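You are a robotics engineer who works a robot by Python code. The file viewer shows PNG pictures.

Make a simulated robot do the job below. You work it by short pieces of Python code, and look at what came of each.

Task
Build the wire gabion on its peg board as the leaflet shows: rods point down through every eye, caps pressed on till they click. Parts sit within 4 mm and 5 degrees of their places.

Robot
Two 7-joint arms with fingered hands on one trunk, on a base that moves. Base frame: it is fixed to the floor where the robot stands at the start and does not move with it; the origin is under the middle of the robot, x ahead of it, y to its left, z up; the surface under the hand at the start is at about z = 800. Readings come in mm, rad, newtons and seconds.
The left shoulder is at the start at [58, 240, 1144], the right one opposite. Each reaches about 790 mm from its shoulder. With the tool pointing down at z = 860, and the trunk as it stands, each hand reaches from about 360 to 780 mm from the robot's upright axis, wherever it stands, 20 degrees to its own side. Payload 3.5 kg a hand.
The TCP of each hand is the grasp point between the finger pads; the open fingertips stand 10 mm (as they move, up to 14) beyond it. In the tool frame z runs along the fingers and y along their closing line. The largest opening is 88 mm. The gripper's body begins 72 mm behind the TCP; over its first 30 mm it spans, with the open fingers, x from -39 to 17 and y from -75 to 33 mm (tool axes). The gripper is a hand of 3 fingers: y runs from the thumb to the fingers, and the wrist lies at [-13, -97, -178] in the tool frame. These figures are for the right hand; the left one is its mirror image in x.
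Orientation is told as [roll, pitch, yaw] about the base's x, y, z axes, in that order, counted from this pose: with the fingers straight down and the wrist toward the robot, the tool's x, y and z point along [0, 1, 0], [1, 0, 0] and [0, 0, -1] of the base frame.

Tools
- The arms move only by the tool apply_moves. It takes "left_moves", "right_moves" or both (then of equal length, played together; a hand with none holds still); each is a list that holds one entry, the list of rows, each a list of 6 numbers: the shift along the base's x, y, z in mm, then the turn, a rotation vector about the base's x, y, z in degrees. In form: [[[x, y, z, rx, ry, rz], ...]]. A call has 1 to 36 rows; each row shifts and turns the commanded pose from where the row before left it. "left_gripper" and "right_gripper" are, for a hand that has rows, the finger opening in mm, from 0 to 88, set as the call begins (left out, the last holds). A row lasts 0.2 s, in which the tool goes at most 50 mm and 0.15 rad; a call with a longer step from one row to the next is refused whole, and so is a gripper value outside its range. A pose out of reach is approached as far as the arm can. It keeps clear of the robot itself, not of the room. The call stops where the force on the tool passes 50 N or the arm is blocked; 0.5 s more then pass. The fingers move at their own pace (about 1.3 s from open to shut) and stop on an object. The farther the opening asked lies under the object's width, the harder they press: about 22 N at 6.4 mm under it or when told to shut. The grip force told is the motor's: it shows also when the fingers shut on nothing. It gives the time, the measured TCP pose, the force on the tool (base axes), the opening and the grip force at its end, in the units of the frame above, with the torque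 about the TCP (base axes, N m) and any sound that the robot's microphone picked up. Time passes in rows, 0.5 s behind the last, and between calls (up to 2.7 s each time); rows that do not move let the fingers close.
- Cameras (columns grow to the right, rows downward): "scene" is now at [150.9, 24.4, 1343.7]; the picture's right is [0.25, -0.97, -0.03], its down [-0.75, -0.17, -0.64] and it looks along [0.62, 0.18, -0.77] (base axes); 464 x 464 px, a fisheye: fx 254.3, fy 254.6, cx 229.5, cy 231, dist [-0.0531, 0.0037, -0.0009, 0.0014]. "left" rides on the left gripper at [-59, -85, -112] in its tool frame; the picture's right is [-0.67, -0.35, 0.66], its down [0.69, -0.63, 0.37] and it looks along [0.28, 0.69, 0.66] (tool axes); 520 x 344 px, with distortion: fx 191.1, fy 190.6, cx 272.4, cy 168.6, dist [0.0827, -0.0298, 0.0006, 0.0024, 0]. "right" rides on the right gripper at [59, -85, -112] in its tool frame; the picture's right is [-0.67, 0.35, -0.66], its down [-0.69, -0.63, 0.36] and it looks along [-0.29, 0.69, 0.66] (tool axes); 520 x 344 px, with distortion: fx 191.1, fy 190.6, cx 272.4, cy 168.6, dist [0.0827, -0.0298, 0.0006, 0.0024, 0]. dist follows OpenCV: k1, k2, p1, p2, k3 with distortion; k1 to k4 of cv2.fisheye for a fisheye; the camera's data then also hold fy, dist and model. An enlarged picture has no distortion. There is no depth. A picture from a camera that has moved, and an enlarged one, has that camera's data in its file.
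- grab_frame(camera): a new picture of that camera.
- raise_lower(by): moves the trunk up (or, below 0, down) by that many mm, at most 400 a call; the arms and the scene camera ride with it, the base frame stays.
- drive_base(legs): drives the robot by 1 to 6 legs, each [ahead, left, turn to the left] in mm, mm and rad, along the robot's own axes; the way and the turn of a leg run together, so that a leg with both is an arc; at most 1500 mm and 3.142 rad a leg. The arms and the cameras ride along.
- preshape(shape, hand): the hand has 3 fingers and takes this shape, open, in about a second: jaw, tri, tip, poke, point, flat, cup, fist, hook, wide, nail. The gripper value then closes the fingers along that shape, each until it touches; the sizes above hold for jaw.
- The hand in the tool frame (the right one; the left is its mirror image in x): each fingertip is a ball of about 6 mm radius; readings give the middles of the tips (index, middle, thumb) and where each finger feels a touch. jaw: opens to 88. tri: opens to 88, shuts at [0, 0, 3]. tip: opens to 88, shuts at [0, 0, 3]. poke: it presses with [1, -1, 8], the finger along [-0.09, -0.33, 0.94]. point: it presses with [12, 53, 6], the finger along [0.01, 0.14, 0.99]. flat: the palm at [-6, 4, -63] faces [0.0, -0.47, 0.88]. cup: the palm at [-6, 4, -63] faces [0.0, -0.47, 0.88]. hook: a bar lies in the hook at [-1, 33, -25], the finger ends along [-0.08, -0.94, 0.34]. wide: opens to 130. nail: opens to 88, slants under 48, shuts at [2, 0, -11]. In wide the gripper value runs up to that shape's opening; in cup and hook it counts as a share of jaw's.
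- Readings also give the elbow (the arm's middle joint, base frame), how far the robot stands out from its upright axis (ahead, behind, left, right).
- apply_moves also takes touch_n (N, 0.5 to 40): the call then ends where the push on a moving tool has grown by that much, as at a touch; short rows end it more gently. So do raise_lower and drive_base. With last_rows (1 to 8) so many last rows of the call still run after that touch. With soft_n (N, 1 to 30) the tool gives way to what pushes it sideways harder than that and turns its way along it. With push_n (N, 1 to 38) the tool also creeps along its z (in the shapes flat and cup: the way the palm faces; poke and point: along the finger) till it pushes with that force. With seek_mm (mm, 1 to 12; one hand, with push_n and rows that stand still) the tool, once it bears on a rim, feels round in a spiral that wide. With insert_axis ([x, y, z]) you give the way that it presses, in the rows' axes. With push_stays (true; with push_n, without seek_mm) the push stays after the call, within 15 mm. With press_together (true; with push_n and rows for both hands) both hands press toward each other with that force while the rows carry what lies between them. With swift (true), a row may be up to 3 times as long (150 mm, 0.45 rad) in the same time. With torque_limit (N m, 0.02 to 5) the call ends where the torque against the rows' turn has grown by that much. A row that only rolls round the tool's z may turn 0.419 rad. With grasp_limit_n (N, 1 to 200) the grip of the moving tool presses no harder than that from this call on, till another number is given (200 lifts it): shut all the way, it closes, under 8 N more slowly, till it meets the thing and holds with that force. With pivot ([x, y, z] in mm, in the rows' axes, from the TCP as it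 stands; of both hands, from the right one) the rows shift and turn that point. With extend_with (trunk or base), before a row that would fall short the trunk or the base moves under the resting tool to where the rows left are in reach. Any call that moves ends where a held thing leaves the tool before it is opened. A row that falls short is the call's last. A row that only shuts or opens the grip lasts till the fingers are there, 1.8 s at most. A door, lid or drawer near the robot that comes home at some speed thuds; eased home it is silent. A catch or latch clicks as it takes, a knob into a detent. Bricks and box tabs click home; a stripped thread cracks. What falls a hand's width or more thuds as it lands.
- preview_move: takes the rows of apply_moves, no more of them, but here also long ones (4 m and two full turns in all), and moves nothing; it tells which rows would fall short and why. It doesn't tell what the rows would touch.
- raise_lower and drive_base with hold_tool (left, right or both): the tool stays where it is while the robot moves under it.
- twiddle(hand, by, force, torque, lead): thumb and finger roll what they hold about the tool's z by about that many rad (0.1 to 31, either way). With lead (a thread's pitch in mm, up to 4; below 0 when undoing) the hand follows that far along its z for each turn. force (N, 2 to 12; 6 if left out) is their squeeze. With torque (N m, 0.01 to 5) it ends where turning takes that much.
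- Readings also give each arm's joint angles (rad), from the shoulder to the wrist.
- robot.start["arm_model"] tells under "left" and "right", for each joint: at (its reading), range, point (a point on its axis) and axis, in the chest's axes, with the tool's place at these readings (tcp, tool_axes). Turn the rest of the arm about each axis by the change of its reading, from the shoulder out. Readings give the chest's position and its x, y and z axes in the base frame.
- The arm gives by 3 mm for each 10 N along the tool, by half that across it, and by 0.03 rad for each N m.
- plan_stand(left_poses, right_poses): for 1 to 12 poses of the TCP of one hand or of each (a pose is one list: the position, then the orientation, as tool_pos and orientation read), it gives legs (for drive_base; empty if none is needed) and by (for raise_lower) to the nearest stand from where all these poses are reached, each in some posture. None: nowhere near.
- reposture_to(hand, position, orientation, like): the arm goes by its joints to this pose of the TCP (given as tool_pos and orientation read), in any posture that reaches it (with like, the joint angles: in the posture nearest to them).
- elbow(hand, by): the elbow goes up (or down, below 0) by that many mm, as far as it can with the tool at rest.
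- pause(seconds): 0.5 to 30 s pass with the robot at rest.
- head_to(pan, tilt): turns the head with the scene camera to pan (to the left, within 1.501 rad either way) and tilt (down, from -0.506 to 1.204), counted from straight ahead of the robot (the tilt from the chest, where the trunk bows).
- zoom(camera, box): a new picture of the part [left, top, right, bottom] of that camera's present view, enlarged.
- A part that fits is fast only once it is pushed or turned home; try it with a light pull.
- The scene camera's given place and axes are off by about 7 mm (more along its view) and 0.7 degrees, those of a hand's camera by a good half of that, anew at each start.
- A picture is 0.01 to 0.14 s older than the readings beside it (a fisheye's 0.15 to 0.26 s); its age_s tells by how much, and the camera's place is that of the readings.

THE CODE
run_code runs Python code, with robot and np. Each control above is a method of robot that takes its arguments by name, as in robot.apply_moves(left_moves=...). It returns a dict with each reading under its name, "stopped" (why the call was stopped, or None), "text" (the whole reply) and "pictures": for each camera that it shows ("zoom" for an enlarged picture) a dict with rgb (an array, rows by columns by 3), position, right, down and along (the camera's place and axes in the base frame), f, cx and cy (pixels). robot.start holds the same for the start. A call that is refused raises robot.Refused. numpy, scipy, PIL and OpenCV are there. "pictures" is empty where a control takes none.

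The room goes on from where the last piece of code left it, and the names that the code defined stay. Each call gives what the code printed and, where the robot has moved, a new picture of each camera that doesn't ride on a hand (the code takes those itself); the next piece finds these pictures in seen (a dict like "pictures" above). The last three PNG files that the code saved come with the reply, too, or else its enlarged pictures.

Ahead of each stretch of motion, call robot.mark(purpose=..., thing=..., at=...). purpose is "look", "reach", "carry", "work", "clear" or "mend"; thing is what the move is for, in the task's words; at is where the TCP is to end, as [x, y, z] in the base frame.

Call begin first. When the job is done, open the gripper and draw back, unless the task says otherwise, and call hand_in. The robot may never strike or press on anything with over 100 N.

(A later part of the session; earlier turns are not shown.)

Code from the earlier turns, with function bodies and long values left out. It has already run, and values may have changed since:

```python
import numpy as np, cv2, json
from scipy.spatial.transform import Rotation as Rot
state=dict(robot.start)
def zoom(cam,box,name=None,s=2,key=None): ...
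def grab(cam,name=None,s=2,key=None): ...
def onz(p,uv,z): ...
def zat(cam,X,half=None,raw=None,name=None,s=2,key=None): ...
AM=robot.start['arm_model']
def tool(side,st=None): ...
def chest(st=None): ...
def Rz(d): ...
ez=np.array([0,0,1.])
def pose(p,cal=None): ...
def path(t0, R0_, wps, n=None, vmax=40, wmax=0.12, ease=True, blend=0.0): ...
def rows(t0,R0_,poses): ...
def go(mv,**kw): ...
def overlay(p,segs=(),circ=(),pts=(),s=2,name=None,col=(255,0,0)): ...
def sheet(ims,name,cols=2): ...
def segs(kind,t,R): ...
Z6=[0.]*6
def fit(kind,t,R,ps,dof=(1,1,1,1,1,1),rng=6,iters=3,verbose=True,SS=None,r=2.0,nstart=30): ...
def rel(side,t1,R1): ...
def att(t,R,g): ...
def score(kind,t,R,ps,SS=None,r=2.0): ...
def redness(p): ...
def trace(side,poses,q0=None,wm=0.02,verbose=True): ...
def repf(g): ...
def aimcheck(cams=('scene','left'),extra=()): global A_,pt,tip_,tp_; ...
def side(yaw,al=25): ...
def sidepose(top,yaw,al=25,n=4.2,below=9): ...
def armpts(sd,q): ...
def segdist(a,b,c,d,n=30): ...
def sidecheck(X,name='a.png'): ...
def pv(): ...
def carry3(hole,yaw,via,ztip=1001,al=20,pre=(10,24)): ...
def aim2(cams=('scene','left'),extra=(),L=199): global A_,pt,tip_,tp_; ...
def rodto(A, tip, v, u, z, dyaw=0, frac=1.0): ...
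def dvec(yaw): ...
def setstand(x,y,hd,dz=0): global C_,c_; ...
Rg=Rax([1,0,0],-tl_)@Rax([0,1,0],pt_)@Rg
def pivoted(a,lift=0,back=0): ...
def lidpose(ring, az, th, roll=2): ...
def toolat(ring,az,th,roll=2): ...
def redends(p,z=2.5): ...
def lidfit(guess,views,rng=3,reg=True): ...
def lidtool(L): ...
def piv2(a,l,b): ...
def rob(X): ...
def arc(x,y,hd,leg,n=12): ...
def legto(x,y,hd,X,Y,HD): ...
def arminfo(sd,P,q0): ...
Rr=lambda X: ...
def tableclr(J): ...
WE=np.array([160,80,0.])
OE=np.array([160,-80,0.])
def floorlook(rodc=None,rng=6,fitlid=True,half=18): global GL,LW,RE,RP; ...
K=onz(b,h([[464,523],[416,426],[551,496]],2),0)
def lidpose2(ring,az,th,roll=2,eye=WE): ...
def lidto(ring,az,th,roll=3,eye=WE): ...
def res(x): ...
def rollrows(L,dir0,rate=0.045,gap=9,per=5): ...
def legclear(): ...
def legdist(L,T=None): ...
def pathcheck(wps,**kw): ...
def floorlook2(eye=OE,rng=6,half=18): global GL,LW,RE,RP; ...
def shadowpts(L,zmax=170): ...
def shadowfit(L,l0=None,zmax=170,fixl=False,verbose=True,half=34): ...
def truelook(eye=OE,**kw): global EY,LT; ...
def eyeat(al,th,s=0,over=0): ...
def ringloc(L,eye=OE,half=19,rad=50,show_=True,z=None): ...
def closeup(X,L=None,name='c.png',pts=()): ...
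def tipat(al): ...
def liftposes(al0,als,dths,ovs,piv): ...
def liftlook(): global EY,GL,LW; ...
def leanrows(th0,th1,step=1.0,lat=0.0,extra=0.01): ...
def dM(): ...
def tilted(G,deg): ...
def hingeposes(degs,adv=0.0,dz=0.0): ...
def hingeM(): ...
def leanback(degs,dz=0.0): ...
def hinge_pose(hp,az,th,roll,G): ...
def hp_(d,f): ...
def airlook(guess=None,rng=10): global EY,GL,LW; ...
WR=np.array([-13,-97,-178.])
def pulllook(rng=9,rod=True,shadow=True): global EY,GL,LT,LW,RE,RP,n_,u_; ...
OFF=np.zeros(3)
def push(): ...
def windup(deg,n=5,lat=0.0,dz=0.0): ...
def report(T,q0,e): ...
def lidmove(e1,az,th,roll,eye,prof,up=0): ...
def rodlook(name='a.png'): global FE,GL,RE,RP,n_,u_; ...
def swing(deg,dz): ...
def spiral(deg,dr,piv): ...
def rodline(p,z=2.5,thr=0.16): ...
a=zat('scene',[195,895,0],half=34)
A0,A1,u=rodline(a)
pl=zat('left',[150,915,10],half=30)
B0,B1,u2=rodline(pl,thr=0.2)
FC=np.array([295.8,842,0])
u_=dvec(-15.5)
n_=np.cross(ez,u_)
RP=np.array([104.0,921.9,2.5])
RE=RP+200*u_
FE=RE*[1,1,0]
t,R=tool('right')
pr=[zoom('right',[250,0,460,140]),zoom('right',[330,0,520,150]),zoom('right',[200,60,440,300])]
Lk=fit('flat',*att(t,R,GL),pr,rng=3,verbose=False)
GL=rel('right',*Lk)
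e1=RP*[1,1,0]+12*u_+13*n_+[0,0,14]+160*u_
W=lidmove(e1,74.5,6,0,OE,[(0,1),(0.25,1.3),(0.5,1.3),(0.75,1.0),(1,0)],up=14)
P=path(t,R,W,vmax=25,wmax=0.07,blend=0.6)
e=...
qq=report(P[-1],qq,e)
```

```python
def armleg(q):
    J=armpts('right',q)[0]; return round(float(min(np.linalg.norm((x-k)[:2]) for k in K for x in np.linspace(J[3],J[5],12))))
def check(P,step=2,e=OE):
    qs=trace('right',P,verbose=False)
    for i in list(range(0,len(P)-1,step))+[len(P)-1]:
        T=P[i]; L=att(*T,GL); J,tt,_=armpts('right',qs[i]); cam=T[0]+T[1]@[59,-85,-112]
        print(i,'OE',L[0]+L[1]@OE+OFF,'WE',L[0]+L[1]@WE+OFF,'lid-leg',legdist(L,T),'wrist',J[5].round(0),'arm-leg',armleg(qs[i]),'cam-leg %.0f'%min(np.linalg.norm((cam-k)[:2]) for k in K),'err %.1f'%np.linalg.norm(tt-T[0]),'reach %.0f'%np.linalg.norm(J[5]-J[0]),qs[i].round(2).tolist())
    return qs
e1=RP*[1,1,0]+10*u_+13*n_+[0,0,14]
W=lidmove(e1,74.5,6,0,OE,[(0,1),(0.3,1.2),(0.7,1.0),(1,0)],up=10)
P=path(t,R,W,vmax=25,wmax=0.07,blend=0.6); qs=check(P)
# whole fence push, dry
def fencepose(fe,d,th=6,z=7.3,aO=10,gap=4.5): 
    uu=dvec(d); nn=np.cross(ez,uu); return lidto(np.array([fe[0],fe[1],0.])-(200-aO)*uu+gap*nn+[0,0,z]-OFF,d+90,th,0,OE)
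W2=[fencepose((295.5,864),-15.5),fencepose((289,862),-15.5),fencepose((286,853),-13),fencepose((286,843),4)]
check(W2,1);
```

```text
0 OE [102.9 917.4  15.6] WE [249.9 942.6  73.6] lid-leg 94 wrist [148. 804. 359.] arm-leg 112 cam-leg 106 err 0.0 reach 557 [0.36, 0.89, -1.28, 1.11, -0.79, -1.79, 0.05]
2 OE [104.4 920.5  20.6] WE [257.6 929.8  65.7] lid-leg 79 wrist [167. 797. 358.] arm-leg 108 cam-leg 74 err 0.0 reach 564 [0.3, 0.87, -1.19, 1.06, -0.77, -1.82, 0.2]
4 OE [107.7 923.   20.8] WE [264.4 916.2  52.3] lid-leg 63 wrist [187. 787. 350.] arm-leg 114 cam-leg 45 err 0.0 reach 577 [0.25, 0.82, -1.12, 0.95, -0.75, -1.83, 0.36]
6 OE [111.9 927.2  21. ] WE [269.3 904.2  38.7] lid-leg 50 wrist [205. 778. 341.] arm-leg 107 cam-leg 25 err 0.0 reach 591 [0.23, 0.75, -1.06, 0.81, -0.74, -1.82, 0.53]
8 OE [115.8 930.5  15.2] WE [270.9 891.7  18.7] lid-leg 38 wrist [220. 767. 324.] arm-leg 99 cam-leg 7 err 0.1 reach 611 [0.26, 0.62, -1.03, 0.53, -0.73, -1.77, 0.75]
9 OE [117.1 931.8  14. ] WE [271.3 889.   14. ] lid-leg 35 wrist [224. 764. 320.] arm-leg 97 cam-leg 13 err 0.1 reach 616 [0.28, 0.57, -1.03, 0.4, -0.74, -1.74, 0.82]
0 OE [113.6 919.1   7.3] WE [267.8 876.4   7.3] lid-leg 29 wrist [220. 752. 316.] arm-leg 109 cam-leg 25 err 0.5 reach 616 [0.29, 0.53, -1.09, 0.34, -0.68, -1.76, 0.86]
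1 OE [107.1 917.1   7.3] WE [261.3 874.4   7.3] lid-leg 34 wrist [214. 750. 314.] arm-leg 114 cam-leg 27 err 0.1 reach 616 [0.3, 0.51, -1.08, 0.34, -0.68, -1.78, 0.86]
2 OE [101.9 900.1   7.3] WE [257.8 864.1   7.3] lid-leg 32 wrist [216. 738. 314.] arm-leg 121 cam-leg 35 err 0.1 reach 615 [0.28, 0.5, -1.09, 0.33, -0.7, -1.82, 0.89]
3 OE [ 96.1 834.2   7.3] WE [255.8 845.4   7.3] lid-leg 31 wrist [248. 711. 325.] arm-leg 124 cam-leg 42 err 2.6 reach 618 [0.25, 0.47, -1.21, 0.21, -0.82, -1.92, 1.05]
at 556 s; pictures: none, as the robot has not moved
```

```python
print({k:v for k,v in state.items() if 'right' not in k and 'left' not in k})
print(rob(pose(grab('scene'))[1]), rob(pose(grab('left'))[1]))
```

```text
{'stopped': None, 'text': "clock: 556.2\nleft_tool_pos: [-537.3, 634.9, 893.7]\nleft_orientation: [-1.311, -0.007, 1.646]\nleft_ft_force: [0.9, 0.0, 0.2]\nleft_mean force: [0.07, 0.06, 0.26]\nleft_wrist_torque: [-0.01, -0.01, -0.01]\nleft_grip_width: 13.9\nleft_grasp_force: 0.0\nleft_shape: nail\nleft_fingertips: [[-1.6, 13.0, -10.2], [7.4, -3.5, -40.0], [-1.7, -13.7, -10.5]]\nleft_joint angles: [1.646, 2.571, -1.386, 2.321, -0.106, 1.396, 2.276]\nleft_elbow: [-570.4, 281.5, 1017.7]\nright_tool_pos: [101.8, 1002.6, 361.3]\nright_orientation: [2.666, 0.989, 1.431]\nright_ft_force: [0.3, -0.9, -2.9]\nright_mean force: [0.28, -0.24, -2.41]\nright_wrist_torque: [0.13, 0.01, 0.0]\nright_grip_width: 4.7\nright_grasp_force: 21.9\nright_shape: jaw\nright_fingertips: [[1.9, 2.7, -0.1], [-9.3, 2.7, 0.8], [-1.7, -1.4, -0.3]]\nright_touch: [[7.4, 18.8, -60.0], [-9.4, 22.0, -58.4], [1.1, -15.3, -34.0]]\nright_joint angles: [0.37, 0.862, -1.283, 1.065, -0.792, -1.784, 0.07]\nright_elbow: [183.1, 810.1, 638.2]\nright joints allow a turn about the tool's z of: [1.047, -0.873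]\ntrunk travel left (down, up): [0.0, 454.0]\nrobot x, y, heading: [-123.3, 453.2, 2.088]\nstands out: [426.0, 263.0, 545.0, 509.0]\nchest position: [-189.7, 566.3, 882.8]\nchest axes: [[-0.4266, 0.7433, -0.5153], [-0.8674, -0.4976, 0.0002], [-0.2563, 0.4471, 0.857]]\nhead pan, tilt: [-0.998, 0.75]", 'clock': 556.2, 'robot x, y, heading': [-123.3, 453.2, 2.088], 'stands out': [426.0, 263.0, 545.0, 509.0], 'chest position': [-189.7, 566.3, 882.8], 'chest axes': [[-0.4266, 0.7433, -0.5153], [-0.8674, -0.4976, 0.0002], [-0.2563, 0.4471, 0.857]], 'head pan, tilt': [-0.998, 0.75], 'pictures': {'scene': {'position': array([ 150.9,   24.4, 1343.7]), 'right': array([ 0.2, -1. , -0. ]), 'down': array([-0.7, -0.2, -0.6]), 'along': array([ 0.6,  0.2, -0.8]), 'f': 254.3, 'cx': 229.5, 'cy': 231.0, 'fy': 254.6, 'dist': array([-0.1,  0. , -0. ,  0. ]), 'model': 'fisheye', 'age_s': 0.179, 'rgb': array([[[1, 1, 1],
        [0, 0, 1],
        [1, 0, 0],
        ...,
        [0, 0, 0],
        [0, 0, 0],
        [1, 0, 1]],

       [[0, 0, 0],
        [1, 1, 2],
        [1, 0, 1],
        ...,
        [0, 0, 0],
        [0, 0, 0],
        [0, 0, 0]],

       [[1, 0, 1],
        [0, 0, 0],
        [0, 0, 0],
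        ...,
        [0, 0, 0],
        [0, 0, 0],
        [0, 0, 0]],

       ...,

       [[0, 0, 0],
        [0, 0, 0],
        [0, 0, 0],
        ...,
        [0, 0, 0],
        [0, 0, 0],
        [0, 0, 0]],

       [[0, 0, 0],
        [0, 0, 0],
        [0, 0, 0],
        ...,
        [0, 0, 0],
        [0, 1, 0],
        [0, 0, 0]],

       [[0, 1, 1],
        [0, 0, 0],
        [0, 0, 0],
        ...,
        [0, 0, 0],
        [0, 0, 0],
        [0, 0, 0]]], shape=(464, 464, 3), dtype=uint8)}, 'right': {'position': array([ 256.4,   92.1, 1272.1]), 'right': array([ 0.4, -0.7,  0.7]), 'down': array([-0.6, -0.7, -0.4]), 'along': array([ 0.7, -0.3, -0.7]), 'f': 191.1, 'cx': 272.4, 'cy': 168.6, 'fy': 190.6, 'dist': array([ 0.1, -0. ,  0. ,  0. ,  0. ]), 'model': 'radial', 'age_s': 0.035, 'rgb': array([[[123, 131, 125],
        [123, 132, 125],
        [124, 132, 125],
        ...,
        [106, 109, 109],
        [107, 109, 110],
        [108, 110, 111]],

       [[122, 131, 124],
        [122, 130, 123],
        [124, 132, 125],
        ...,
        [105, 108, 108],
        [106, 110, 110],
        [108, 111, 112]],

       [[123, 132, 125],
        [122, 131, 124],
        [123, 132, 125],
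        ...,
        [105, 107, 108],
        [106, 110, 109],
        [107, 111, 111]],

       ...,

       [[ 67,  69,  70],
        [ 66,  68,  69],
        [ 67,  69,  70],
        ...,
        [ 77,  80,  80],
        [ 74,  77,  76],
        [ 72,  75,  73]],

       [[ 58,  60,  61],
        [ 58,  60,  61],
        [ 57,  60,  61],
        ...,
        [ 77,  80,  80],
        [ 74,  76,  75],
        [ 72,  73,  72]],

       [[ 57,  58,  60],
        [ 56,  59,  60],
        [ 52,  55,  56],
        ...,
        [ 76,  78,  79],
        [ 74,  75,  75],
        [ 72,  74,  72]]], shape=(344, 520, 3), dtype=uint8)}, 'left': {'position': array([ 331.8,  316.2, 1255. ]), 'right': array([-0.3, -0.7, -0.7]), 'down': array([-0.6,  0.7, -0.4]), 'along': array([ 0.7,  0.3, -0.7]), 'f': 191.1, 'cx': 272.4, 'cy': 168.6, 'fy': 190.6, 'dist': array([ 0.1, -0. ,  0. ,  0. ,  0. ]), 'model': 'radial', 'age_s': 0.042, 'rgb': array([[[ 93,  94,  93],
        [ 92,  93,  93],
        [ 89,  90,  91],
        ...,
        [ 88,  68,  43],
        [ 86,  66,  42],
        [ 86,  65,  42]],

       [[ 92,  92,  93],
        [ 91,  92,  92],
        [ 89,  91,  91],
        ...,
        [ 85,  66,  42],
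        [ 85,  66,  43],
        [ 83,  64,  40]],

       [[ 93,  93,  94],
        [ 89,  90,  92],
        [ 90,  92,  93],
        ...,
        [ 80,  63,  43],
        [ 78,  61,  41],
        [ 72,  56,  36]],

       ...,

       [[ 60,  63,  63],
        [ 60,  63,  63],
        [ 61,  63,  64],
        ...,
        [166, 167, 171],
        [165, 166, 170],
        [166, 166, 170]],

       [[ 59,  61,  61],
        [ 60,  62,  63],
        [ 61,  63,  65],
        ...,
        [166, 168, 171],
        [165, 166, 170],
        [164, 165, 169]],

       [[ 58,  60,  60],
        [ 60,  62,  63],
        [ 59,  62,  64],
        ...,
        [164, 166, 170],
        [167, 167, 172],
        [166, 166, 171]]], shape=(344, 520, 3), dtype=uint8)}}, 'arm_model': {'left': {'at': [0.29688, 1.7188, 0.40596, 2.07816, 2.12668, -1.74254, 1.17914], 'range': [[-1.15192, 2.96706], [-0.40143, 2.56563], [-2.56563, 2.56563], [0.03491, 2.51327], [-2.86234, 2.86234], [-2.86234, 2.86234], [-3.00197, 3.00197]], 'point': [[37.1, 171.2, 1.2], [42.9, 238.4, 2.1], [46.9, 327.5, 16.2], [78.1, 531.7, 67.2], [149.0, 500.2, 123.7], [274.5, 384.3, 216.5], [313.6, 384.4, 177.8]], 'axis': [[0.0009, -0.9549, -0.297], [0.9556, -0.0867, 0.2816], [-0.0437, -0.9869, -0.1554], [0.645, 0.0909, -0.7587], [-0.6455, 0.5962, -0.4774], [-0.9184, -0.3301, -0.2181], [-0.7109, -0.002, 0.7032]], 'slides': [False, False, False, False, False, False, False], 'tcp': [396.0, 372.1, 54.5], 'tool_axes': [[-0.0001, 1.0, 0.0027], [0.9895, -0.0003, 0.1446], [0.1446, 0.0027, -0.9895]]}, 'right': {'at': [2.31658, 0.71244, -1.26501, 2.0916, -2.16543, 1.99997, -1.90887], 'range': [[-1.15192, 2.96706], [-0.40143, 2.56563], [-2.56563, 2.56563], [0.03491, 2.51327], [-2.86234, 2.86234], [-2.86234, 2.86234], [-3.00197, 3.00197]],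 'point': [[37.2, -174.8, 0.6], [51.8, -232.3, 32.5], [112.4, -250.4, 97.0], [256.1, -264.4, 253.2], [249.5, -168.8, 257.6], [197.3, 15.2, 222.7], [236.3, 15.3, 184.0]], 'axis': [[-0.0005, -0.9558, 0.2941], [0.6802, -0.2159, -0.7005], [0.6714, -0.2001, 0.7136], [-0.7372, -0.0819, 0.6707], [-0.2684, 0.9465, -0.1794], [-0.2214, 0.2891, -0.9313], [0.7092, 0.0022, -0.705]], 'slides': [False, False, False, False, False, False, False], 'tcp': [318.5, 28.3, 60.5], 'tool_axes': [[-0.0008, 1.0, 0.0023], [0.9898, 0.0004, 0.1422], [0.1422, 0.0024, -0.9898]]}}, 'stand': 7, 'heard': 'thud', 'cut short': 'leg 1'}
[ 301.4  -71.4 1029.4] [329.1 380.5 974.1]
at 556 s; pictures: none, as the robot has not moved
```

```python
CAMR=rob(pose(grab('scene'))[1])
def liftset(FC,rd,th,roll,wind=45):
    uu=dvec(rd); out=[]
    for al,wd in((0,0),(0,wind),(20,wind),(35,wind)):
        a_=np.radians(al); e=FC-uu*(200*np.cos(a_)+4)+[0,0,7+200*np.sin(a_)]
        T=lidto(e,180+rd,th,roll,WE); out.append(((T[0]+wd*np.array([0,0,np.sin(np.radians(th))])+wd*uu*np.cos(np.radians(th)),T[1]),e))
    return out
def sight(T,J,e,cam):
    S=np.linspace(e,cam,300); hand=np.array([T[0]+T[1]@x for x in np.linspace([0,0,8],[-5,-5,-70],10)]+[T[0]+T[1]@x for x in np.linspace([-10,-15,-80],[-13,-97,-178],12)]+[T[0]+T[1]@[59,-85,-112]]); rad=np.r_[np.full(10,20),np.linspace(30,55,12),25]
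    arm=np.vstack([np.linspace(J[3],J[5],15),np.linspace(J[1],J[3],15)]); return min((np.linalg.norm(S[:,None]-hand[None],axis=2)-rad).min(),np.linalg.norm(S[:,None]-arm[None],axis=2).min()-55)
FC2=np.array([312,862.5,0]); rg=np.array(AM['right']['range']); q00=np.array(state['right_joint angles']); res=[]
S4=liftset(FC2,-82,22,18)
for hd in(60,75,90,105):
  for px,py in((150,-330),(220,-300),(220,-350),(290,-280),(290,-330),(340,-220),(340,-280)):
    xy=S4[0][1]-Rz(hd)@[px,py,0]; setstand(xy[0],xy[1],hd); cam=np.array([xy[0],xy[1],0])+Rz(hd)@CAMR
    qs=trace('right',[S4[0][0]]+[s_[0] for s_ in S4],q0=q00,verbose=False)[1:]; o=[]
    for (T,e),q in zip(S4,qs):
        J,tt,_=armpts('right',q); L=att(*T,GL); X=(np.vstack(segs('flat',*L))-[xy[0],xy[1],0])@Rz(hd)
        o.append((np.linalg.norm(J[5]-J[0]),-np.minimum(q-rg[:,0],rg[:,1]-q).min(),-armleg(q),-tableclr(J),-sight(T,J,e,cam),-np.maximum(X[:,0]-245,-X[:,1]-230).min(),np.linalg.norm(tt-T[0])))
    o=np.array(o).max(0); d=(cam-S4[0][1]); d/=np.linalg.norm(d)
    print(hd,(px,py),xy[:2].round(0),'reach %.0f m %.2f armleg %.0f table %.0f sight %.0f base %.0f err %.1f'%(o[0],-o[1],-o[2],-o[3],-o[4],-o[5],o[6]),'view %.0f'%np.degrees(np.arcsin(d@att(*S4[0][0],GL)[1][:,2])),'sh',J[1].round(0),qs[1].round(2).tolist())
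c_,C_=chest(); print(np.linalg.norm(np.diff(armpts('right',q00)[0][[0,5]],axis=0)))
```

```text
60 (150, -330) [ -77. 1100.] reach 590 m 0.73 armleg 122 table 117 sight 68 base -36 err 0.1 view 7 sh [ 217. 1128.  861.] [0.51, 0.82, -1.79, 0.86, -1.46, -1.71, 0.79]
60 (220, -300) [ -86. 1024.] reach 582 m 0.72 armleg 122 table 76 sight 72 base -66 err 0.0 view 11 sh [ 209. 1056.  861.] [0.66, 0.84, -1.82, 0.97, -1.46, -1.54, 0.7]
60 (220, -350) [-130. 1049.] reach 603 m 0.65 armleg 122 table 92 sight 83 base -16 err 0.1 view 9 sh [ 165. 1080.  861.] [0.62, 0.84, -1.8, 0.79, -1.47, -1.65, 0.9]
60 (290, -280) [-104.  953.] reach 587 m 0.72 armleg 122 table 43 sight 78 base -60 err 0.1 view 14 sh [192. 988. 862.] [0.79, 0.82, -1.83, 0.96, -1.46, -1.41, 0.71]
60 (290, -330) [-147.  978.] reach 606 m 0.58 armleg 122 table 55 sight 88 base -36 err 0.1 view 12 sh [ 149. 1013.  862.] [0.76, 0.82, -1.83, 0.79, -1.48, -1.52, 0.9]
60 (340, -220) [-77. 880.] reach 584 m 0.72 armleg 122 table 7 sight 72 base -49 err 0.1 view 18 sh [220. 917. 863.] [0.9, 0.74, -1.83, 0.99, -1.42, -1.26, 0.6]
60 (340, -280) [-129.  910.] reach 601 m 0.60 armleg 115 table 23 sight 85 base -38 err 0.1 view 16 sh [168. 947. 862.] [0.87, 0.78, -1.84, 0.86, -1.47, -1.36, 0.8]
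75 (150, -330) [ -74. 1005.] reach 591 m 0.76 armleg 122 table 135 sight 85 base -52 err 0.1 view 9 sh [ 202. 1106.  862.] [0.41, 0.81, -1.66, 0.87, -1.3, -1.74, 0.81]
75 (220, -300) [-63. 930.] reach 580 m 0.86 armleg 122 table 96 sight 84 base -70 err 0.0 view 13 sh [ 213. 1033.  861.] [0.55, 0.84, -1.68, 1.01, -1.3, -1.57, 0.68]
75 (220, -350) [-111.  943.] reach 600 m 0.68 armleg 122 table 104 sight 96 base -32 err 0.0 view 12 sh [ 165. 1046.  861.] [0.53, 0.84, -1.68, 0.84, -1.32, -1.64, 0.87]
75 (290, -280) [-62. 857.] reach 582 m 0.82 armleg 122 table 56 sight 85 base -72 err 0.1 view 17 sh [215. 964. 861.] [0.69, 0.83, -1.69, 1.02, -1.29, -1.43, 0.63]
75 (290, -330) [-110.  870.] reach 601 m 0.66 armleg 122 table 65 sight 97 base -36 err 0.1 view 15 sh [167. 976. 861.] [0.67, 0.85, -1.7, 0.88, -1.32, -1.49, 0.81]
75 (340, -220) [-17. 793.] reach 577 m 0.77 armleg 122 table 15 sight 74 base -22 err 0.1 view 21 sh [260. 902. 862.] [0.79, 0.76, -1.69, 1.06, -1.23, -1.29, 0.48]
75 (340, -280) [-75. 809.] reach 594 m 0.69 armleg 122 table 28 sight 89 base -22 err 0.1 view 19 sh [202. 918. 862.] [0.78, 0.81, -1.71, 0.95, -1.29, -1.35, 0.67]
90 (150, -330) [-46. 915.] reach 589 m 0.76 armleg 122 table 148 sight 94 base -59 err 0.1 view 11 sh [ 194. 1080.  862.] [0.32, 0.78, -1.53, 0.89, -1.16, -1.76, 0.82]
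90 (220, -300) [-16. 845.] reach 576 m 0.83 armleg 122 table 112 sight 92 base -81 err 0.0 view 15 sh [ 224. 1013.  862.] [0.45, 0.82, -1.54, 1.04, -1.14, -1.61, 0.65]
90 (220, -350) [-66. 845.] reach 596 m 0.72 armleg 122 table 114 sight 99 base -33 err 0.0 view 15 sh [ 174. 1013.  862.] [0.44, 0.84, -1.55, 0.9, -1.16, -1.64, 0.83]
90 (290, -280) [  4. 775.] reach 576 m 0.78 armleg 122 table 65 sight 89 base -37 err 0.1 view 19 sh [244. 946. 861.] [0.58, 0.83, -1.55, 1.08, -1.12, -1.47, 0.56]
90 (290, -330) [-46. 775.] reach 594 m 0.73 armleg 122 table 69 sight 101 base -37 err 0.1 view 19 sh [194. 946. 861.] [0.57, 0.85, -1.56, 0.96, -1.15, -1.49, 0.73]
90 (340, -220) [ 64. 725.] reach 569 m 0.72 armleg 122 table 20 sight 73 base 13 err 0.1 view 23 sh [304. 898. 861.] [0.68, 0.75, -1.53, 1.12, -1.05, -1.36, 0.38]
90 (340, -280) [  4. 725.] reach 586 m 0.78 armleg 122 table 27 sight 90 base 13 err 0.1 view 22 sh [244. 898. 861.] [0.67, 0.82, -1.56, 1.03, -1.11, -1.38, 0.56]
105 (150, -330) [  4. 834.] reach 586 m 0.78 armleg 122 table 155 sight 98 base -64 err 0.0 view 15 sh [ 194. 1054.  864.] [0.23, 0.74, -1.39, 0.92, -1.03, -1.78, 0.83]
105 (220, -300) [ 51. 774.] reach 571 m 0.80 armleg 122 table 116 sight 97 base -67 err 0.0 view 19 sh [241. 997. 863.] [0.34, 0.79, -1.4, 1.08, -0.99, -1.66, 0.63]
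105 (220, -350) [  2. 761.] reach 590 m 0.77 armleg 122 table 110 sight 103 base -44 err 0.0 view 19 sh [192. 983. 863.] [0.35, 0.82, -1.41, 0.96, -1.01, -1.65, 0.78]
105 (290, -280) [ 88. 712.] reach 569 m 0.73 armleg 122 table 62 sight 89 base -17 err 0.1 view 22 sh [277. 937. 862.] [0.47, 0.79, -1.39, 1.13, -0.95, -1.53, 0.5]
105 (290, -330) [ 40. 699.] reach 586 m 0.80 armleg 122 table 55 sight 102 base -5 err 0.1 view 22 sh [229. 924. 862.] [0.47, 0.84, -1.41, 1.03, -0.99, -1.51, 0.64]
105 (340, -220) [159. 679.] reach 561 m 0.69 armleg 122 table 30 sight 69 base 16 err 0.1 view 25 sh [347. 906. 861.] [0.57, 0.71, -1.38, 1.16, -0.89, -1.46, 0.32]
105 (340, -280) [101. 664.] reach 577 m 0.74 armleg 122 table 22 sight 86 base 26 err 0.1 view 25 sh [289. 890. 861.] [0.56, 0.79, -1.4, 1.1, -0.94, -1.43, 0.47]
562.2633330597666
at 556 s; pictures: none, as the robot has not moved
```

```python
def bodyclr(X):
    lo=np.hypot(np.maximum(np.abs(X[:,0])-220,0),np.maximum(np.abs(X[:,1])-230,0)); lo=np.hypot(lo,np.maximum(X[:,2]-280,0))
    hi=np.hypot(np.maximum(np.abs(X[:,0])-245,0),np.maximum(np.abs(X[:,1])-160,0)); return min(lo.min(),hi.min())
def dense(L): return np.vstack([np.linspace(s[i],s[i+1],8) for s in segs('flat',*L) for i in range(len(s)-1)])
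for hd in(75,90,105,120):
  for px,py in((150,-420),(200,-420),(260,-400),(320,-370),(360,-330)):
    xy=S4[0][1]-Rz(hd)@[px,py,0]; setstand(xy[0],xy[1],hd); cam=np.array([xy[0],xy[1],0])+Rz(hd)@CAMR
    qs=trace('right',[S4[0][0]]+[s_[0] for s_ in S4],q0=q00,verbose=False)[1:]; o=[]
    for (T,e),q in zip(S4,qs):
        J,tt,_=armpts('right',q); L=att(*T,GL); X=(dense(L)-[xy[0],xy[1],0])@Rz(hd)
        o.append((-q[3],-np.minimum(q-rg[:,0],rg[:,1]-q).min(),-armleg(q),-tableclr(J),-sight(T,J,e,cam),-bodyclr(X),np.linalg.norm(tt-T[0])))
    o=np.array(o).max(0); d=(cam-S4[0][1]); d/=np.linalg.norm(d)
    print(hd,(px,py),xy[:2].round(0),'q4 %.2f m %.2f armleg %.0f table %.0f sight %.0f base %.0f err %.1f'%(-o[0],-o[1],-o[2],-o[3],-o[4],-o[5],o[6]),'view %.0f'%np.degrees(np.arcsin(d@att(*S4[0][0],GL)[1][:,2])),'sh',J[1].round(0),qs[1].round(2).tolist())
c_,C_=chest()
```

```text
75 (150, -420) [-161. 1028.] q4 0.21 m 0.18 armleg 122 table 156 sight 76 base 38 err 1.7 view 7 sh [ 115. 1128.  862.] [0.36, 0.64, -1.62, 0.22, -1.27, -1.93, 1.35]
75 (200, -420) [-174.  980.] q4 0.22 m 0.18 armleg 122 table 132 sight 83 base 38 err 1.6 view 9 sh [ 102. 1082.  861.] [0.45, 0.67, -1.65, 0.26, -1.29, -1.84, 1.33]
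75 (260, -400) [-170.  917.] q4 0.24 m 0.20 armleg 122 table 97 sight 94 base 18 err 0.7 view 12 sh [ 107. 1022.  861.] [0.58, 0.78, -1.7, 0.51, -1.32, -1.68, 1.15]
75 (320, -370) [-157.  851.] q4 0.26 m 0.22 armleg 114 table 60 sight 106 base 11 err 0.5 view 16 sh [120. 959. 861.] [0.7, 0.8, -1.73, 0.63, -1.34, -1.52, 1.04]
75 (360, -330) [-128.  802.] q4 0.36 m 0.33 armleg 100 table 29 sight 103 base 23 err 0.1 view 19 sh [149. 912. 862.] [0.79, 0.79, -1.74, 0.74, -1.33, -1.4, 0.9]
90 (150, -420) [-136.  915.] q4 0.22 m 0.18 armleg 122 table 154 sight 79 base 31 err 1.5 view 11 sh [ 104. 1080.  862.] [0.31, 0.63, -1.53, 0.27, -1.15, -1.87, 1.33]
90 (200, -420) [-136.  865.] q4 0.23 m 0.19 armleg 122 table 130 sight 86 base 31 err 1.0 view 13 sh [ 104. 1032.  862.] [0.4, 0.73, -1.56, 0.46, -1.17, -1.75, 1.2]
90 (260, -400) [-116.  805.] q4 0.36 m 0.33 armleg 122 table 96 sight 97 base 17 err 0.1 view 16 sh [124. 975. 861.] [0.51, 0.82, -1.58, 0.67, -1.18, -1.61, 1.03]
90 (320, -370) [-86. 745.] q4 0.47 m 0.43 armleg 115 table 51 sight 109 base 18 err 0.1 view 20 sh [154. 917. 861.] [0.63, 0.84, -1.6, 0.78, -1.18, -1.47, 0.89]
90 (360, -330) [-46. 705.] q4 0.57 m 0.53 armleg 111 table 18 sight 103 base 41 err 0.1 view 22 sh [193. 879. 861.] [0.7, 0.83, -1.59, 0.87, -1.16, -1.36, 0.75]
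105 (150, -420) [-83. 811.] q4 0.23 m 0.20 armleg 122 table 149 sight 83 base 26 err 0.9 view 15 sh [ 107. 1031.  864.] [0.26, 0.68, -1.42, 0.47, -1.03, -1.79, 1.21]
105 (200, -420) [-70. 763.] q4 0.31 m 0.27 armleg 122 table 118 sight 90 base 26 err 0.2 view 18 sh [120. 984. 863.] [0.33, 0.77, -1.44, 0.63, -1.03, -1.69, 1.09]
105 (260, -400) [-35. 710.] q4 0.53 m 0.50 armleg 122 table 75 sight 101 base 6 err 0.1 view 21 sh [154. 934. 862.] [0.43, 0.84, -1.44, 0.79, -1.03, -1.57, 0.92]
105 (320, -370) [  9. 660.] q4 0.62 m 0.59 armleg 122 table 27 sight 110 base 53 err 0.1 view 24 sh [197. 886. 861.] [0.53, 0.85, -1.44, 0.89, -1.01, -1.45, 0.76]
105 (360, -330) [ 58. 631.] q4 0.70 m 0.67 armleg 122 table -0 sight 99 base 74 err 0.1 view 26 sh [246. 859. 861.] [0.61, 0.83, -1.43, 0.97, -0.98, -1.38, 0.61]
120 (150, -420) [ -5. 725.] q4 0.31 m 0.28 armleg 122 table 125 sight 86 base 22 err 0.2 view 20 sh [123. 985. 865.] [0.19, 0.7, -1.3, 0.63, -0.9, -1.74, 1.11]
120 (200, -420) [ 20. 681.] q4 0.49 m 0.45 armleg 122 table 90 sight 93 base 22 err 0.1 view 23 sh [147. 942. 864.] [0.26, 0.77, -1.3, 0.76, -0.9, -1.65, 0.98]
120 (260, -400) [ 67. 639.] q4 0.66 m 0.62 armleg 122 table 47 sight 105 base 40 err 0.1 view 25 sh [194. 902. 863.] [0.34, 0.83, -1.29, 0.9, -0.88, -1.56, 0.81]
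120 (320, -370) [123. 602.] q4 0.74 m 0.70 armleg 122 table 12 sight 103 base 78 err 0.1 view 28 sh [248. 867. 862.] [0.44, 0.83, -1.28, 0.99, -0.84, -1.47, 0.65]
120 (360, -330) [178. 588.] q4 0.80 m 0.76 armleg 122 table -0 sight 89 base 94 err 0.1 view 30 sh [302. 854. 862.] [0.51, 0.8, -1.26, 1.05, -0.79, -1.44, 0.5]
at 556 s; pictures: none, as the robot has not moved
```

```python
t,R=tool('right'); L0=att(t,R,GL); e0=L0[0]+L0[1]@OE+OFF; print('a %.1f n %.1f'%((e0-RP)@u_,(e0-RP)@n_))
def swingposes(deg,da,piv,turn=1.0,step=2.0,fa=0.3):
    t,R=tool('right'); L0=att(t,R,GL); e0=L0[0]+L0[1]@OE; n=int(np.ceil(abs(deg)/step))+1; w_=np.r_[0.5,np.ones(n-2),0.5]; fs=np.cumsum(w_)/w_.sum(); P=[]
    for f_ in fs:
        e=piv+Rz(deg*f_)@(e0-piv+u_*da*min(f_/fa,1)); Q=Rz(deg*f_*turn); P.append((e+Q@(t-e0),Q@R))
    return P
P=swingposes(-60,14,FE+u_*20); qs=check(P,3)
```

```text
a -2.3 n -5.1
0 OE [102.2 921.2   8. ] WE [249.3 944.4  66.5] lid-leg 96 wrist [144. 807. 352.] arm-leg 120 cam-leg 109 err 0.1 reach 563 [0.37, 0.86, -1.27, 1.06, -0.78, -1.77, 0.06]
3 OE [113.9 941.4   8. ] WE [262.6 949.1  66.5] lid-leg 94 wrist [144. 824. 352.] arm-leg 121 cam-leg 105 err 0.1 reach 567 [0.38, 0.86, -1.22, 1.03, -0.72, -1.73, 0.06]
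6 OE [127.5 959.9   8. ] WE [276.2 952.   66.5] lid-leg 93 wrist [145. 840. 352.] arm-leg 123 cam-leg 101 err 0.1 reach 572 [0.38, 0.85, -1.17, 1.0, -0.66, -1.7, 0.05]
9 OE [141.9 976.8   8. ] WE [289.  953.4  66.5] lid-leg 92 wrist [147. 855. 352.] arm-leg 125 cam-leg 99 err 0.1 reach 577 [0.39, 0.85, -1.13, 0.97, -0.6, -1.66, 0.03]
12 OE [154.9 994.4   8. ] WE [298.7 955.8  66.5] lid-leg 93 wrist [147. 873. 352.] arm-leg 129 cam-leg 100 err 0.1 reach 582 [0.4, 0.84, -1.09, 0.92, -0.54, -1.62, 0.01]
15 OE [ 169.7 1010.5    8. ] WE [308.7 957.   66.5] lid-leg 93 wrist [149. 891. 352.] arm-leg 135 cam-leg 101 err 0.1 reach 589 [0.42, 0.83, -1.05, 0.87, -0.48, -1.57, -0.01]
18 OE [ 186. 1025.    8.] WE [318.7 957.3  66.5] lid-leg 92 wrist [152. 908. 352.] arm-leg 139 cam-leg 103 err 0.1 reach 597 [0.44, 0.82, -1.01, 0.8, -0.42, -1.52, -0.04]
21 OE [ 203.8 1037.7    8. ] WE [328.7 956.5  66.5] lid-leg 90 wrist [158. 925. 352.] arm-leg 143 cam-leg 105 err 0.1 reach 605 [0.47, 0.8, -0.99, 0.71, -0.36, -1.47, -0.06]
24 OE [ 222.8 1048.4    8. ] WE [338.5 954.6  66.5] lid-leg 89 wrist [165. 941. 352.] arm-leg 148 cam-leg 107 err 0.1 reach 615 [0.51, 0.77, -0.96, 0.59, -0.32, -1.4, -0.08]
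27 OE [ 242.9 1057.2    8. ] WE [348.1 951.8  66.5] lid-leg 87 wrist [174. 956. 352.] arm-leg 153 cam-leg 109 err 0.1 reach 624 [0.57, 0.72, -0.96, 0.41, -0.28, -1.3, -0.1]
30 OE [ 260.2 1062.8    8. ] WE [355.8 948.6  66.5] lid-leg 85 wrist [183. 968. 357.] arm-leg 155 cam-leg 110 err 1.1 reach 629 [0.63, 0.66, -0.97, 0.22, -0.26, -1.17, -0.12]
at 556 s; pictures: none, as the robot has not moved
```

```python
P=swingposes(-42,14,FE+u_*20,turn=0.95)
robot.mark(purpose='mend',thing='rod on the floor',at=[float(v) for v in P[-1][0]])
r=go({'right_moves':[rows(t,R,P)+[Z6,Z6]]})
def rodsee(mid,name='a.png'):
    a=zat('scene',mid,half=36); A0,A1,u=rodline(a); print('scene',A0,A1,'%.1f dir %.2f'%(np.linalg.norm(A1-A0),np.degrees(np.arctan2(u[1],u[0]))))
    pl=zat('left',mid,half=32); B0,B1,u2=rodline(pl,thr=0.2); print('left',B0,B1,'%.1f dir %.2f'%(np.linalg.norm(B1-B0),np.degrees(np.arctan2(u2[1],u2[0]))))
    sheet([overlay(a,s=1.6,pts=[A0,A1,K[1]]),overlay(pl,s=1.6,pts=[B0,B1,K[1]])],name); return A0,A1,u
A0,A1,u=rodsee([250,955,0])
t,R=tool('right'); L0=att(t,R,GL); print(L0[0]+L0[1]@OE+OFF)
```

```text
stopped: None clock 561.3
right [254.4, 1100.3, 361.3] [152.41, 56.72, 42.11] F [-0.8, 0.0, -2.9] M [0.18, -0.08, 0.0] w 4.2 g 21.6 q [0.473, 0.819, -1.049, 0.728, -0.374, -1.478, -0.019] elb [155.8, 834.9, 628.8]
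  > left_mean force: [-0.17, -0.21, 0.25]
  > right_mean force: [-0.28, -0.17, -2.84]
  > right_touch: [[7.7, 19.1, -60.1], [-9.9, 22.1, -60.3], [1.1, -15.2, -32.5]]
  > right joints allow a turn about the tool's z of: [0.698, -0.349]
scene [ 178.2 1051.5    2.5] [327.8 920.2   2.5] 199.1 dir -41.26
left [ 174.4 1052.9    2.5] [323.4 921.5   2.5] 198.6 dir -41.43
[ 200.6 1034.3    8.1]
at 561 s; pictures: scene, a.png
```

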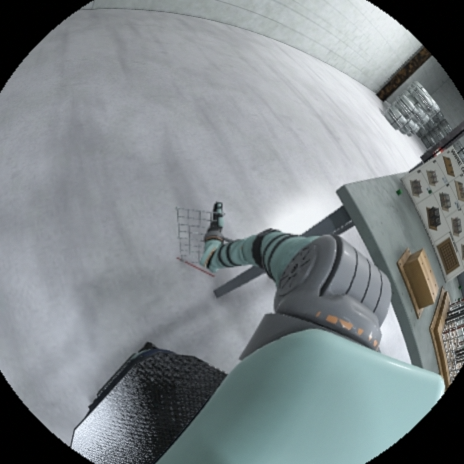

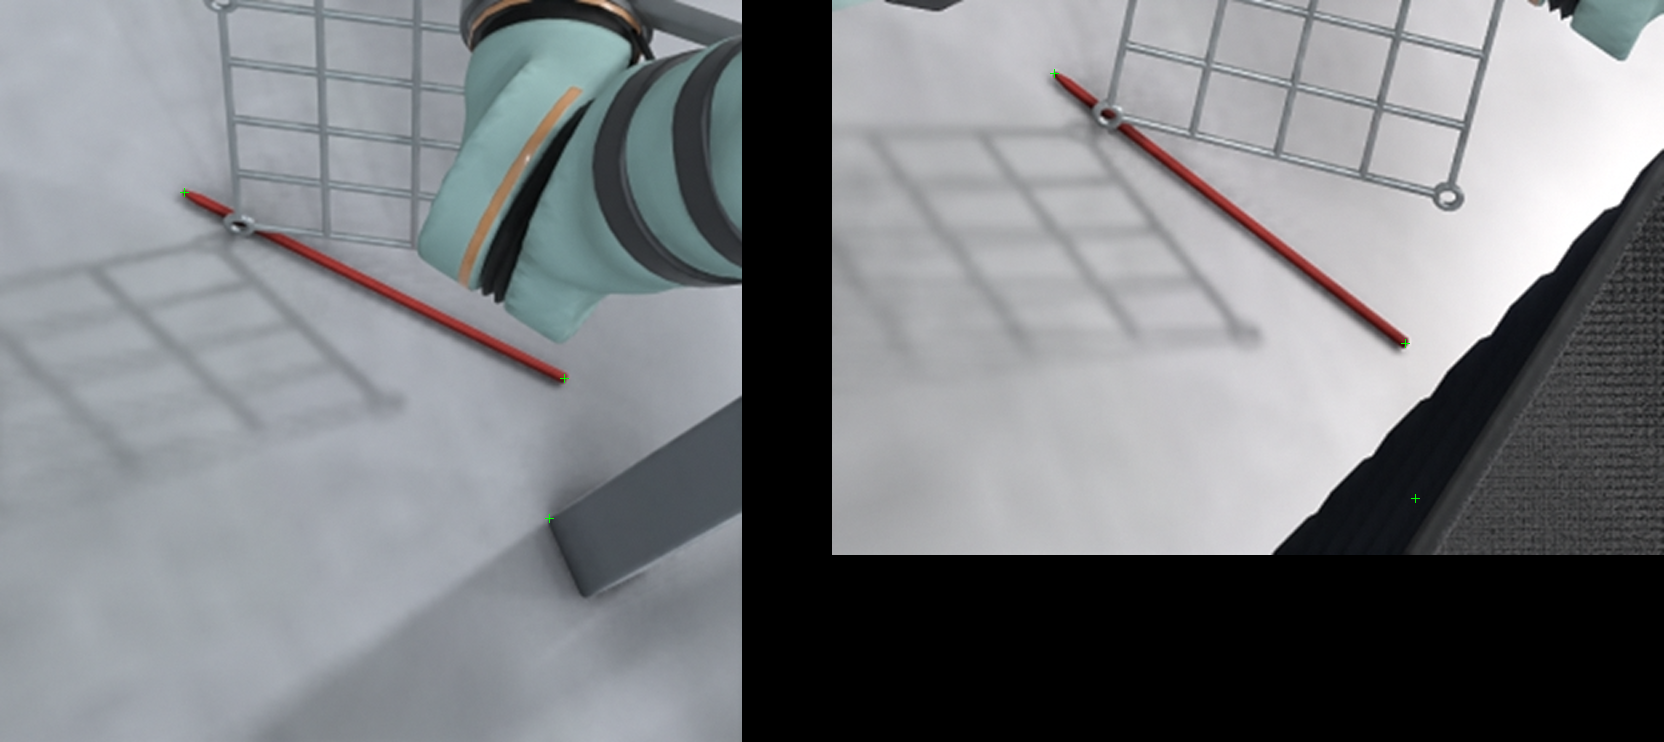

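```python
RP,RE,u_=A0.copy(),A1.copy(),u.copy(); n_=np.cross(ez,u_)
t,R=tool('right'); pr=[zoom('right',[250,0,460,140]),zoom('right',[330,0,520,150]),zoom('right',[200,60,440,300])]
Lk=fit('flat',*att(t,R,GL),pr,rng=3,verbose=False); GL=rel('right',*Lk); e0=Lk[0]+Lk[1]@OE+OFF; print('OE',e0,'a %.1f n %.1f'%((e0-RP)@u_,(e0-RP)@n_))
def lidang(L,R):
    nrm=L[1][:,2]*np.sign(L[1][:,2]@R[:,2]); return np.degrees(np.arctan2(nrm[1],nrm[0]))%360,-np.degrees(np.arcsin(nrm[2])),-np.degrees(np.arctan2(L[1][2,1],-L[1][2,0]))
print(lidang(Lk,R))
def eyepose(e,az,th=7.5,roll=-22.3,eye=OE): return lidto(np.array(e,float)-OFF,az,th,roll,eye)
F0=RP*[1,1,0]+36*u_; zf=8.1
W=[eyepose(e0-2*n_+[0,0,13],58),eyepose(F0+13*n_+[0,0,zf+13],66),eyepose(F0+14*n_+[0,0,zf+0.3],68)]
P1=path(t,R,W,vmax=14,wmax=0.07,blend=0.3)
W2=[eyepose(F0-30*n_+[0,0,zf],78),eyepose(F0-58*n_-1.5*u_+[0,0,zf],85)]
P2=path(*P1[-1],W2,vmax=7,wmax=0.05)
qs=check(P1+P2,2)
```

```text
OE [ 195.7 1029.7   10.4] a 27.5 n -4.8
(np.float64(56.36239851503857), np.float64(9.509610769804016), np.float64(-21.62479060830877))
0 OE [ 195.3 1029.2   14. ] WE [324.7 955.6  72.7] lid-leg 90 wrist [159. 917. 355.] arm-leg 138 cam-leg 104 err 0.1 reach 600 [0.46, 0.83, -1.04, 0.77, -0.37, -1.51, -0.03]
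2 OE [ 200.7 1031.1   22.6] WE [333.6 965.4  82.8] lid-leg 100 wrist [165. 911. 361.] arm-leg 128 cam-leg 101 err 0.1 reach 595 [0.43, 0.87, -1.05, 0.84, -0.41, -1.56, -0.02]
4 OE [ 214.2 1037.9   14.6] WE [353.5 987.4  74.8] lid-leg 125 wrist [193. 914. 353.] arm-leg 117 cam-leg 103 err 0.1 reach 613 [0.48, 0.81, -1.14, 0.62, -0.54, -1.47, 0.12]
6 OE [ 212.6 1036.     8.4] WE [353.3 989.5  68.6] lid-leg 127 wrist [195. 912. 347.] arm-leg 114 cam-leg 103 err 0.1 reach 619 [0.5, 0.77, -1.17, 0.52, -0.58, -1.45, 0.17]
8 OE [ 205.  1027.3    8.3] WE [347.7 987.2  68.5] lid-leg 124 wrist [193. 903. 347.] arm-leg 112 cam-leg 98 err 0.1 reach 615 [0.48, 0.79, -1.18, 0.59, -0.59, -1.49, 0.17]
10 OE [ 197.5 1018.8    8.2] WE [341.9 985.1  68.4] lid-leg 121 wrist [191. 894. 347.] arm-leg 111 cam-leg 94 err 0.1 reach 611 [0.46, 0.8, -1.18, 0.64, -0.61, -1.53, 0.17]
12 OE [ 190.1 1010.4    8.1] WE [335.8 983.2  68.3] lid-leg 119 wrist [189. 885. 347.] arm-leg 110 cam-leg 91 err 0.1 reach 607 [0.45, 0.81, -1.19, 0.69, -0.64, -1.56, 0.18]
14 OE [ 182.7 1002.3    8.1] WE [329.5 981.8  68.3] lid-leg 118 wrist [188. 877. 347.] arm-leg 111 cam-leg 88 err 0.1 reach 604 [0.44, 0.82, -1.19, 0.72, -0.66, -1.6, 0.18]
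16 OE [175.2 994.5   8.1] WE [322.8 980.9  68.3] lid-leg 117 wrist [186. 870. 347.] arm-leg 111 cam-leg 87 err 0.1 reach 601 [0.43, 0.82, -1.2, 0.75, -0.69, -1.62, 0.18]
18 OE [167.7 987.    8.1] WE [315.8 980.2  68.3] lid-leg 117 wrist [184. 863. 347.] arm-leg 113 cam-leg 87 err 0.1 reach 598 [0.42, 0.83, -1.21, 0.78, -0.71, -1.65, 0.19]
19 OE [165.9 985.1   8.1] WE [314.  980.1  68.3] lid-leg 117 wrist [184. 861. 347.] arm-leg 113 cam-leg 86 err 0.1 reach 597 [0.42, 0.83, -1.22, 0.79, -0.72, -1.65, 0.19]
at 561 s; pictures: 5874_zoom.png, 5875_zoom.png, 5876_zoom.png
```

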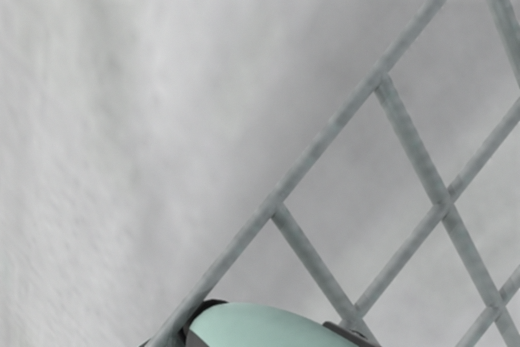

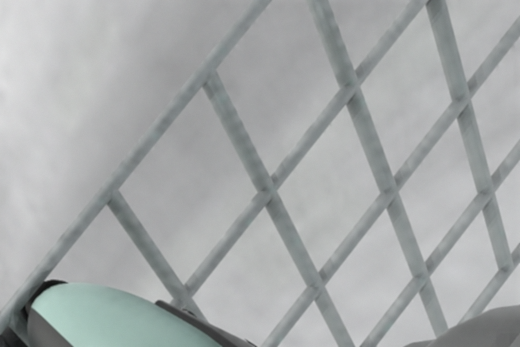

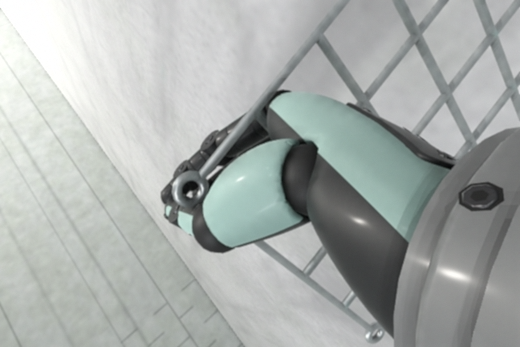

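```python
zf=8.3; th_=9.3
W=[eyepose(e0-2*n_+[0,0,11],57,th_),eyepose(F0+13*n_+[0,0,zf+13],61,th_),eyepose(F0+14*n_+[0,0,zf],62,th_)]
P1=path(t,R,W,vmax=12,wmax=0.07,blend=0.3)
W2=[eyepose(F0-25*n_+[0,0,zf],72,th_),eyepose(F0-55*n_-1.5*u_+[0,0,zf],80,th_)]
P2=path(*P1[-1],W2,vmax=7,wmax=0.05)
robot.mark(purpose='mend',thing='rod on the floor',at=[float(v) for v in P2[-1][0]])
r=go({'right_moves':[rows(t,R,P1+[P1[-1]]+P2)+[Z6,Z6]]})
A0,A1,u=rodsee([215,945,0])
t,R=tool('right'); L0=att(t,R,GL); print(L0[0]+L0[1]@OE+OFF)
```

```text
stopped: None clock 565.6
right [189.9, 1076.6, 362.7] [149.08, 55.46, 63.14] F [1.9, 0.6, 6.3] M [0.18, -0.93, 0.12] w 6.9 g 21.6 q [0.443, 0.86, -1.248, 0.822, -0.607, -1.616, 0.124] elb [168.3, 829.8, 636.6]
  > left_mean force: [-0.21, 0.31, -0.11]
  > right_mean force: [2.38, 1.08, 6.65]
  > right_touch: [[6.9, 19.2, -58.9], [-9.2, 23.4, -58.1], [0.8, -19.1, -36.9]]
  > right joints allow a turn about the tool's z of: [0.698, -0.524]
scene [ 178.2 1051.7    2.5] [317.5 929.4   2.5] 185.3 dir -41.28
left [ 180.1 1053.2    2.5] [329.3 921.4   2.5] 199.1 dir -41.45
[177.7 990.3  10.6]
at 566 s; pictures: scene, a.png
```

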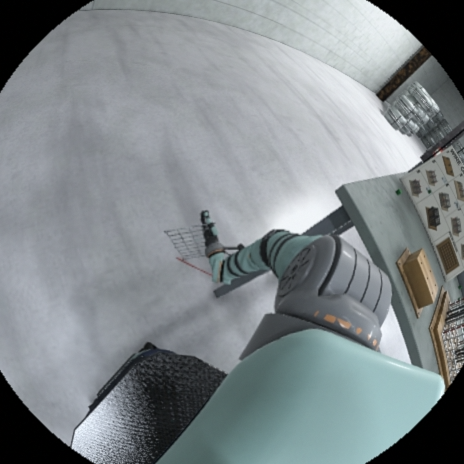

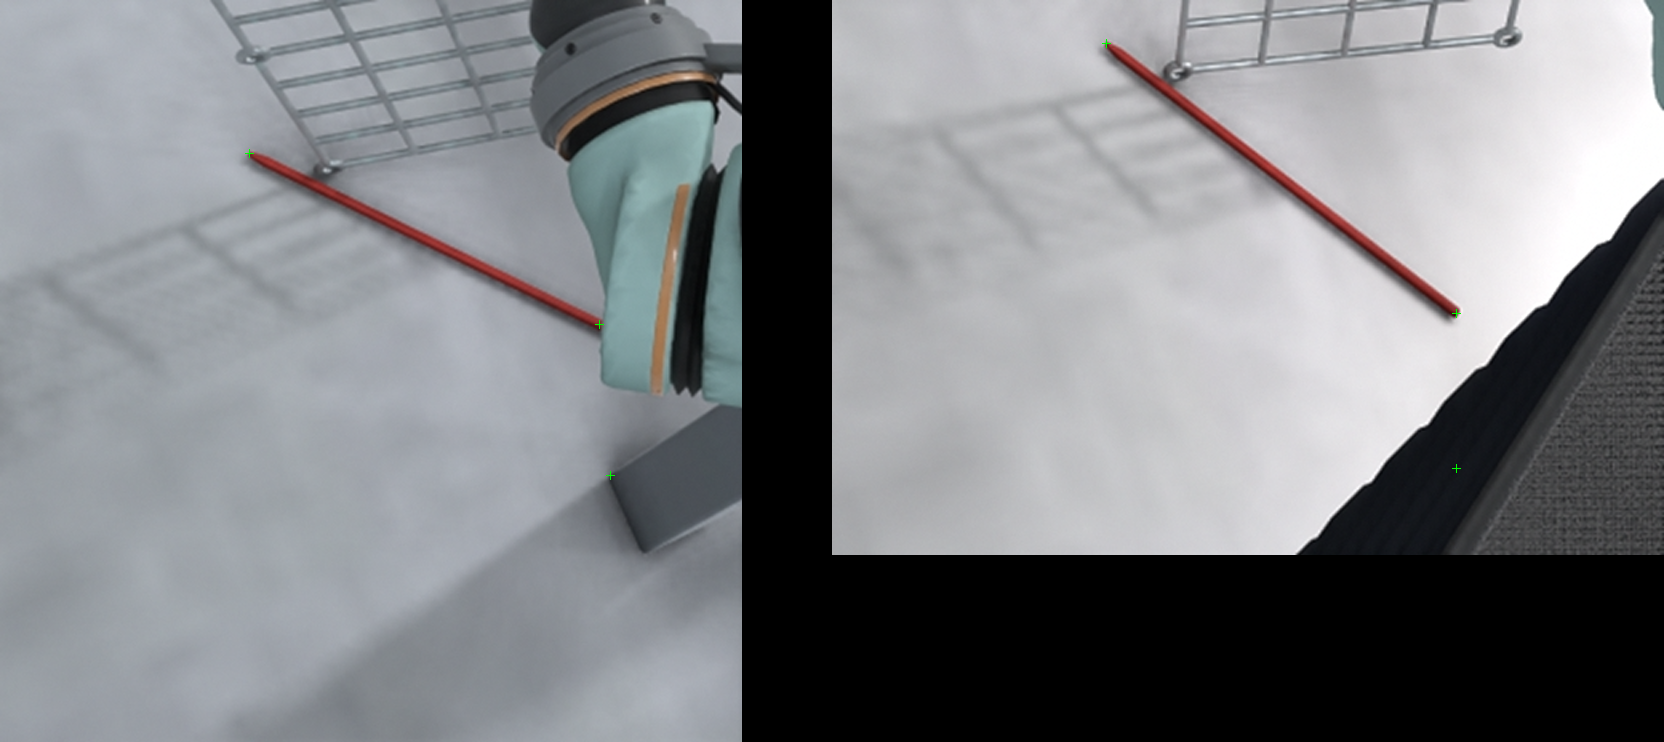

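```python
def lidfit(rng=6,show=False):
    global GL
    t,R=tool('right'); pr=[zoom('right',[250,0,460,140]),zoom('right',[330,0,520,150]),zoom('right',[200,60,440,300])]
    Lk=fit('flat',*att(t,R,GL),pr,rng=rng,verbose=False); G=rel('right',*Lk)
    print('OE',Lk[0]+Lk[1]@OE+OFF,'WE',Lk[0]+Lk[1]@WE+OFF,'az,th,roll',np.round(lidang(Lk,R),1),'grip rot',np.degrees(Rot.from_matrix(G[1]@Rg.T).as_rotvec()).round(1),'score %.2f'%score('flat',*Lk,pr))
    if show: sheet([overlay(p,segs('flat',*Lk),s=1.3) for p in pr],'b.png')
    return Lk,G
G_old=GL; print('grip rot before',np.degrees(Rot.from_matrix(GL[1]@Rg.T).as_rotvec()).round(1))
GL=tilted(G_old,10); print(att(t,R,GL)[0]+att(t,R,GL)[1]@OE); 
GL=tilted(G_old,-10); print(att(t,R,GL)[0]+att(t,R,GL)[1]@OE)
for d in(10,-10):
    GL=tilted(G_old,d); Lk,G=lidfit(9,True)
GL=G_old
```

```text
grip rot before [-30.4  -2.   -5.1]
[ 184.6 1039.8    6.5]
[167.6 945.3  21.3]
OE [ 212.3 1035.5    6. ] WE [ 350.6 1006.2   80.8] az,th,roll [ 78.4  -0.7 -27.9] grip rot [-22.6   0.2 -11.7] score 0.35
OE [210.1 914.9  34.7] WE [344.8 907.2 120.6] az,th,roll [ 72.3  21.4 -35.2] grip rot [-45.7  -4.9 -12.7] score 0.06
at 566 s; pictures: b.png
```

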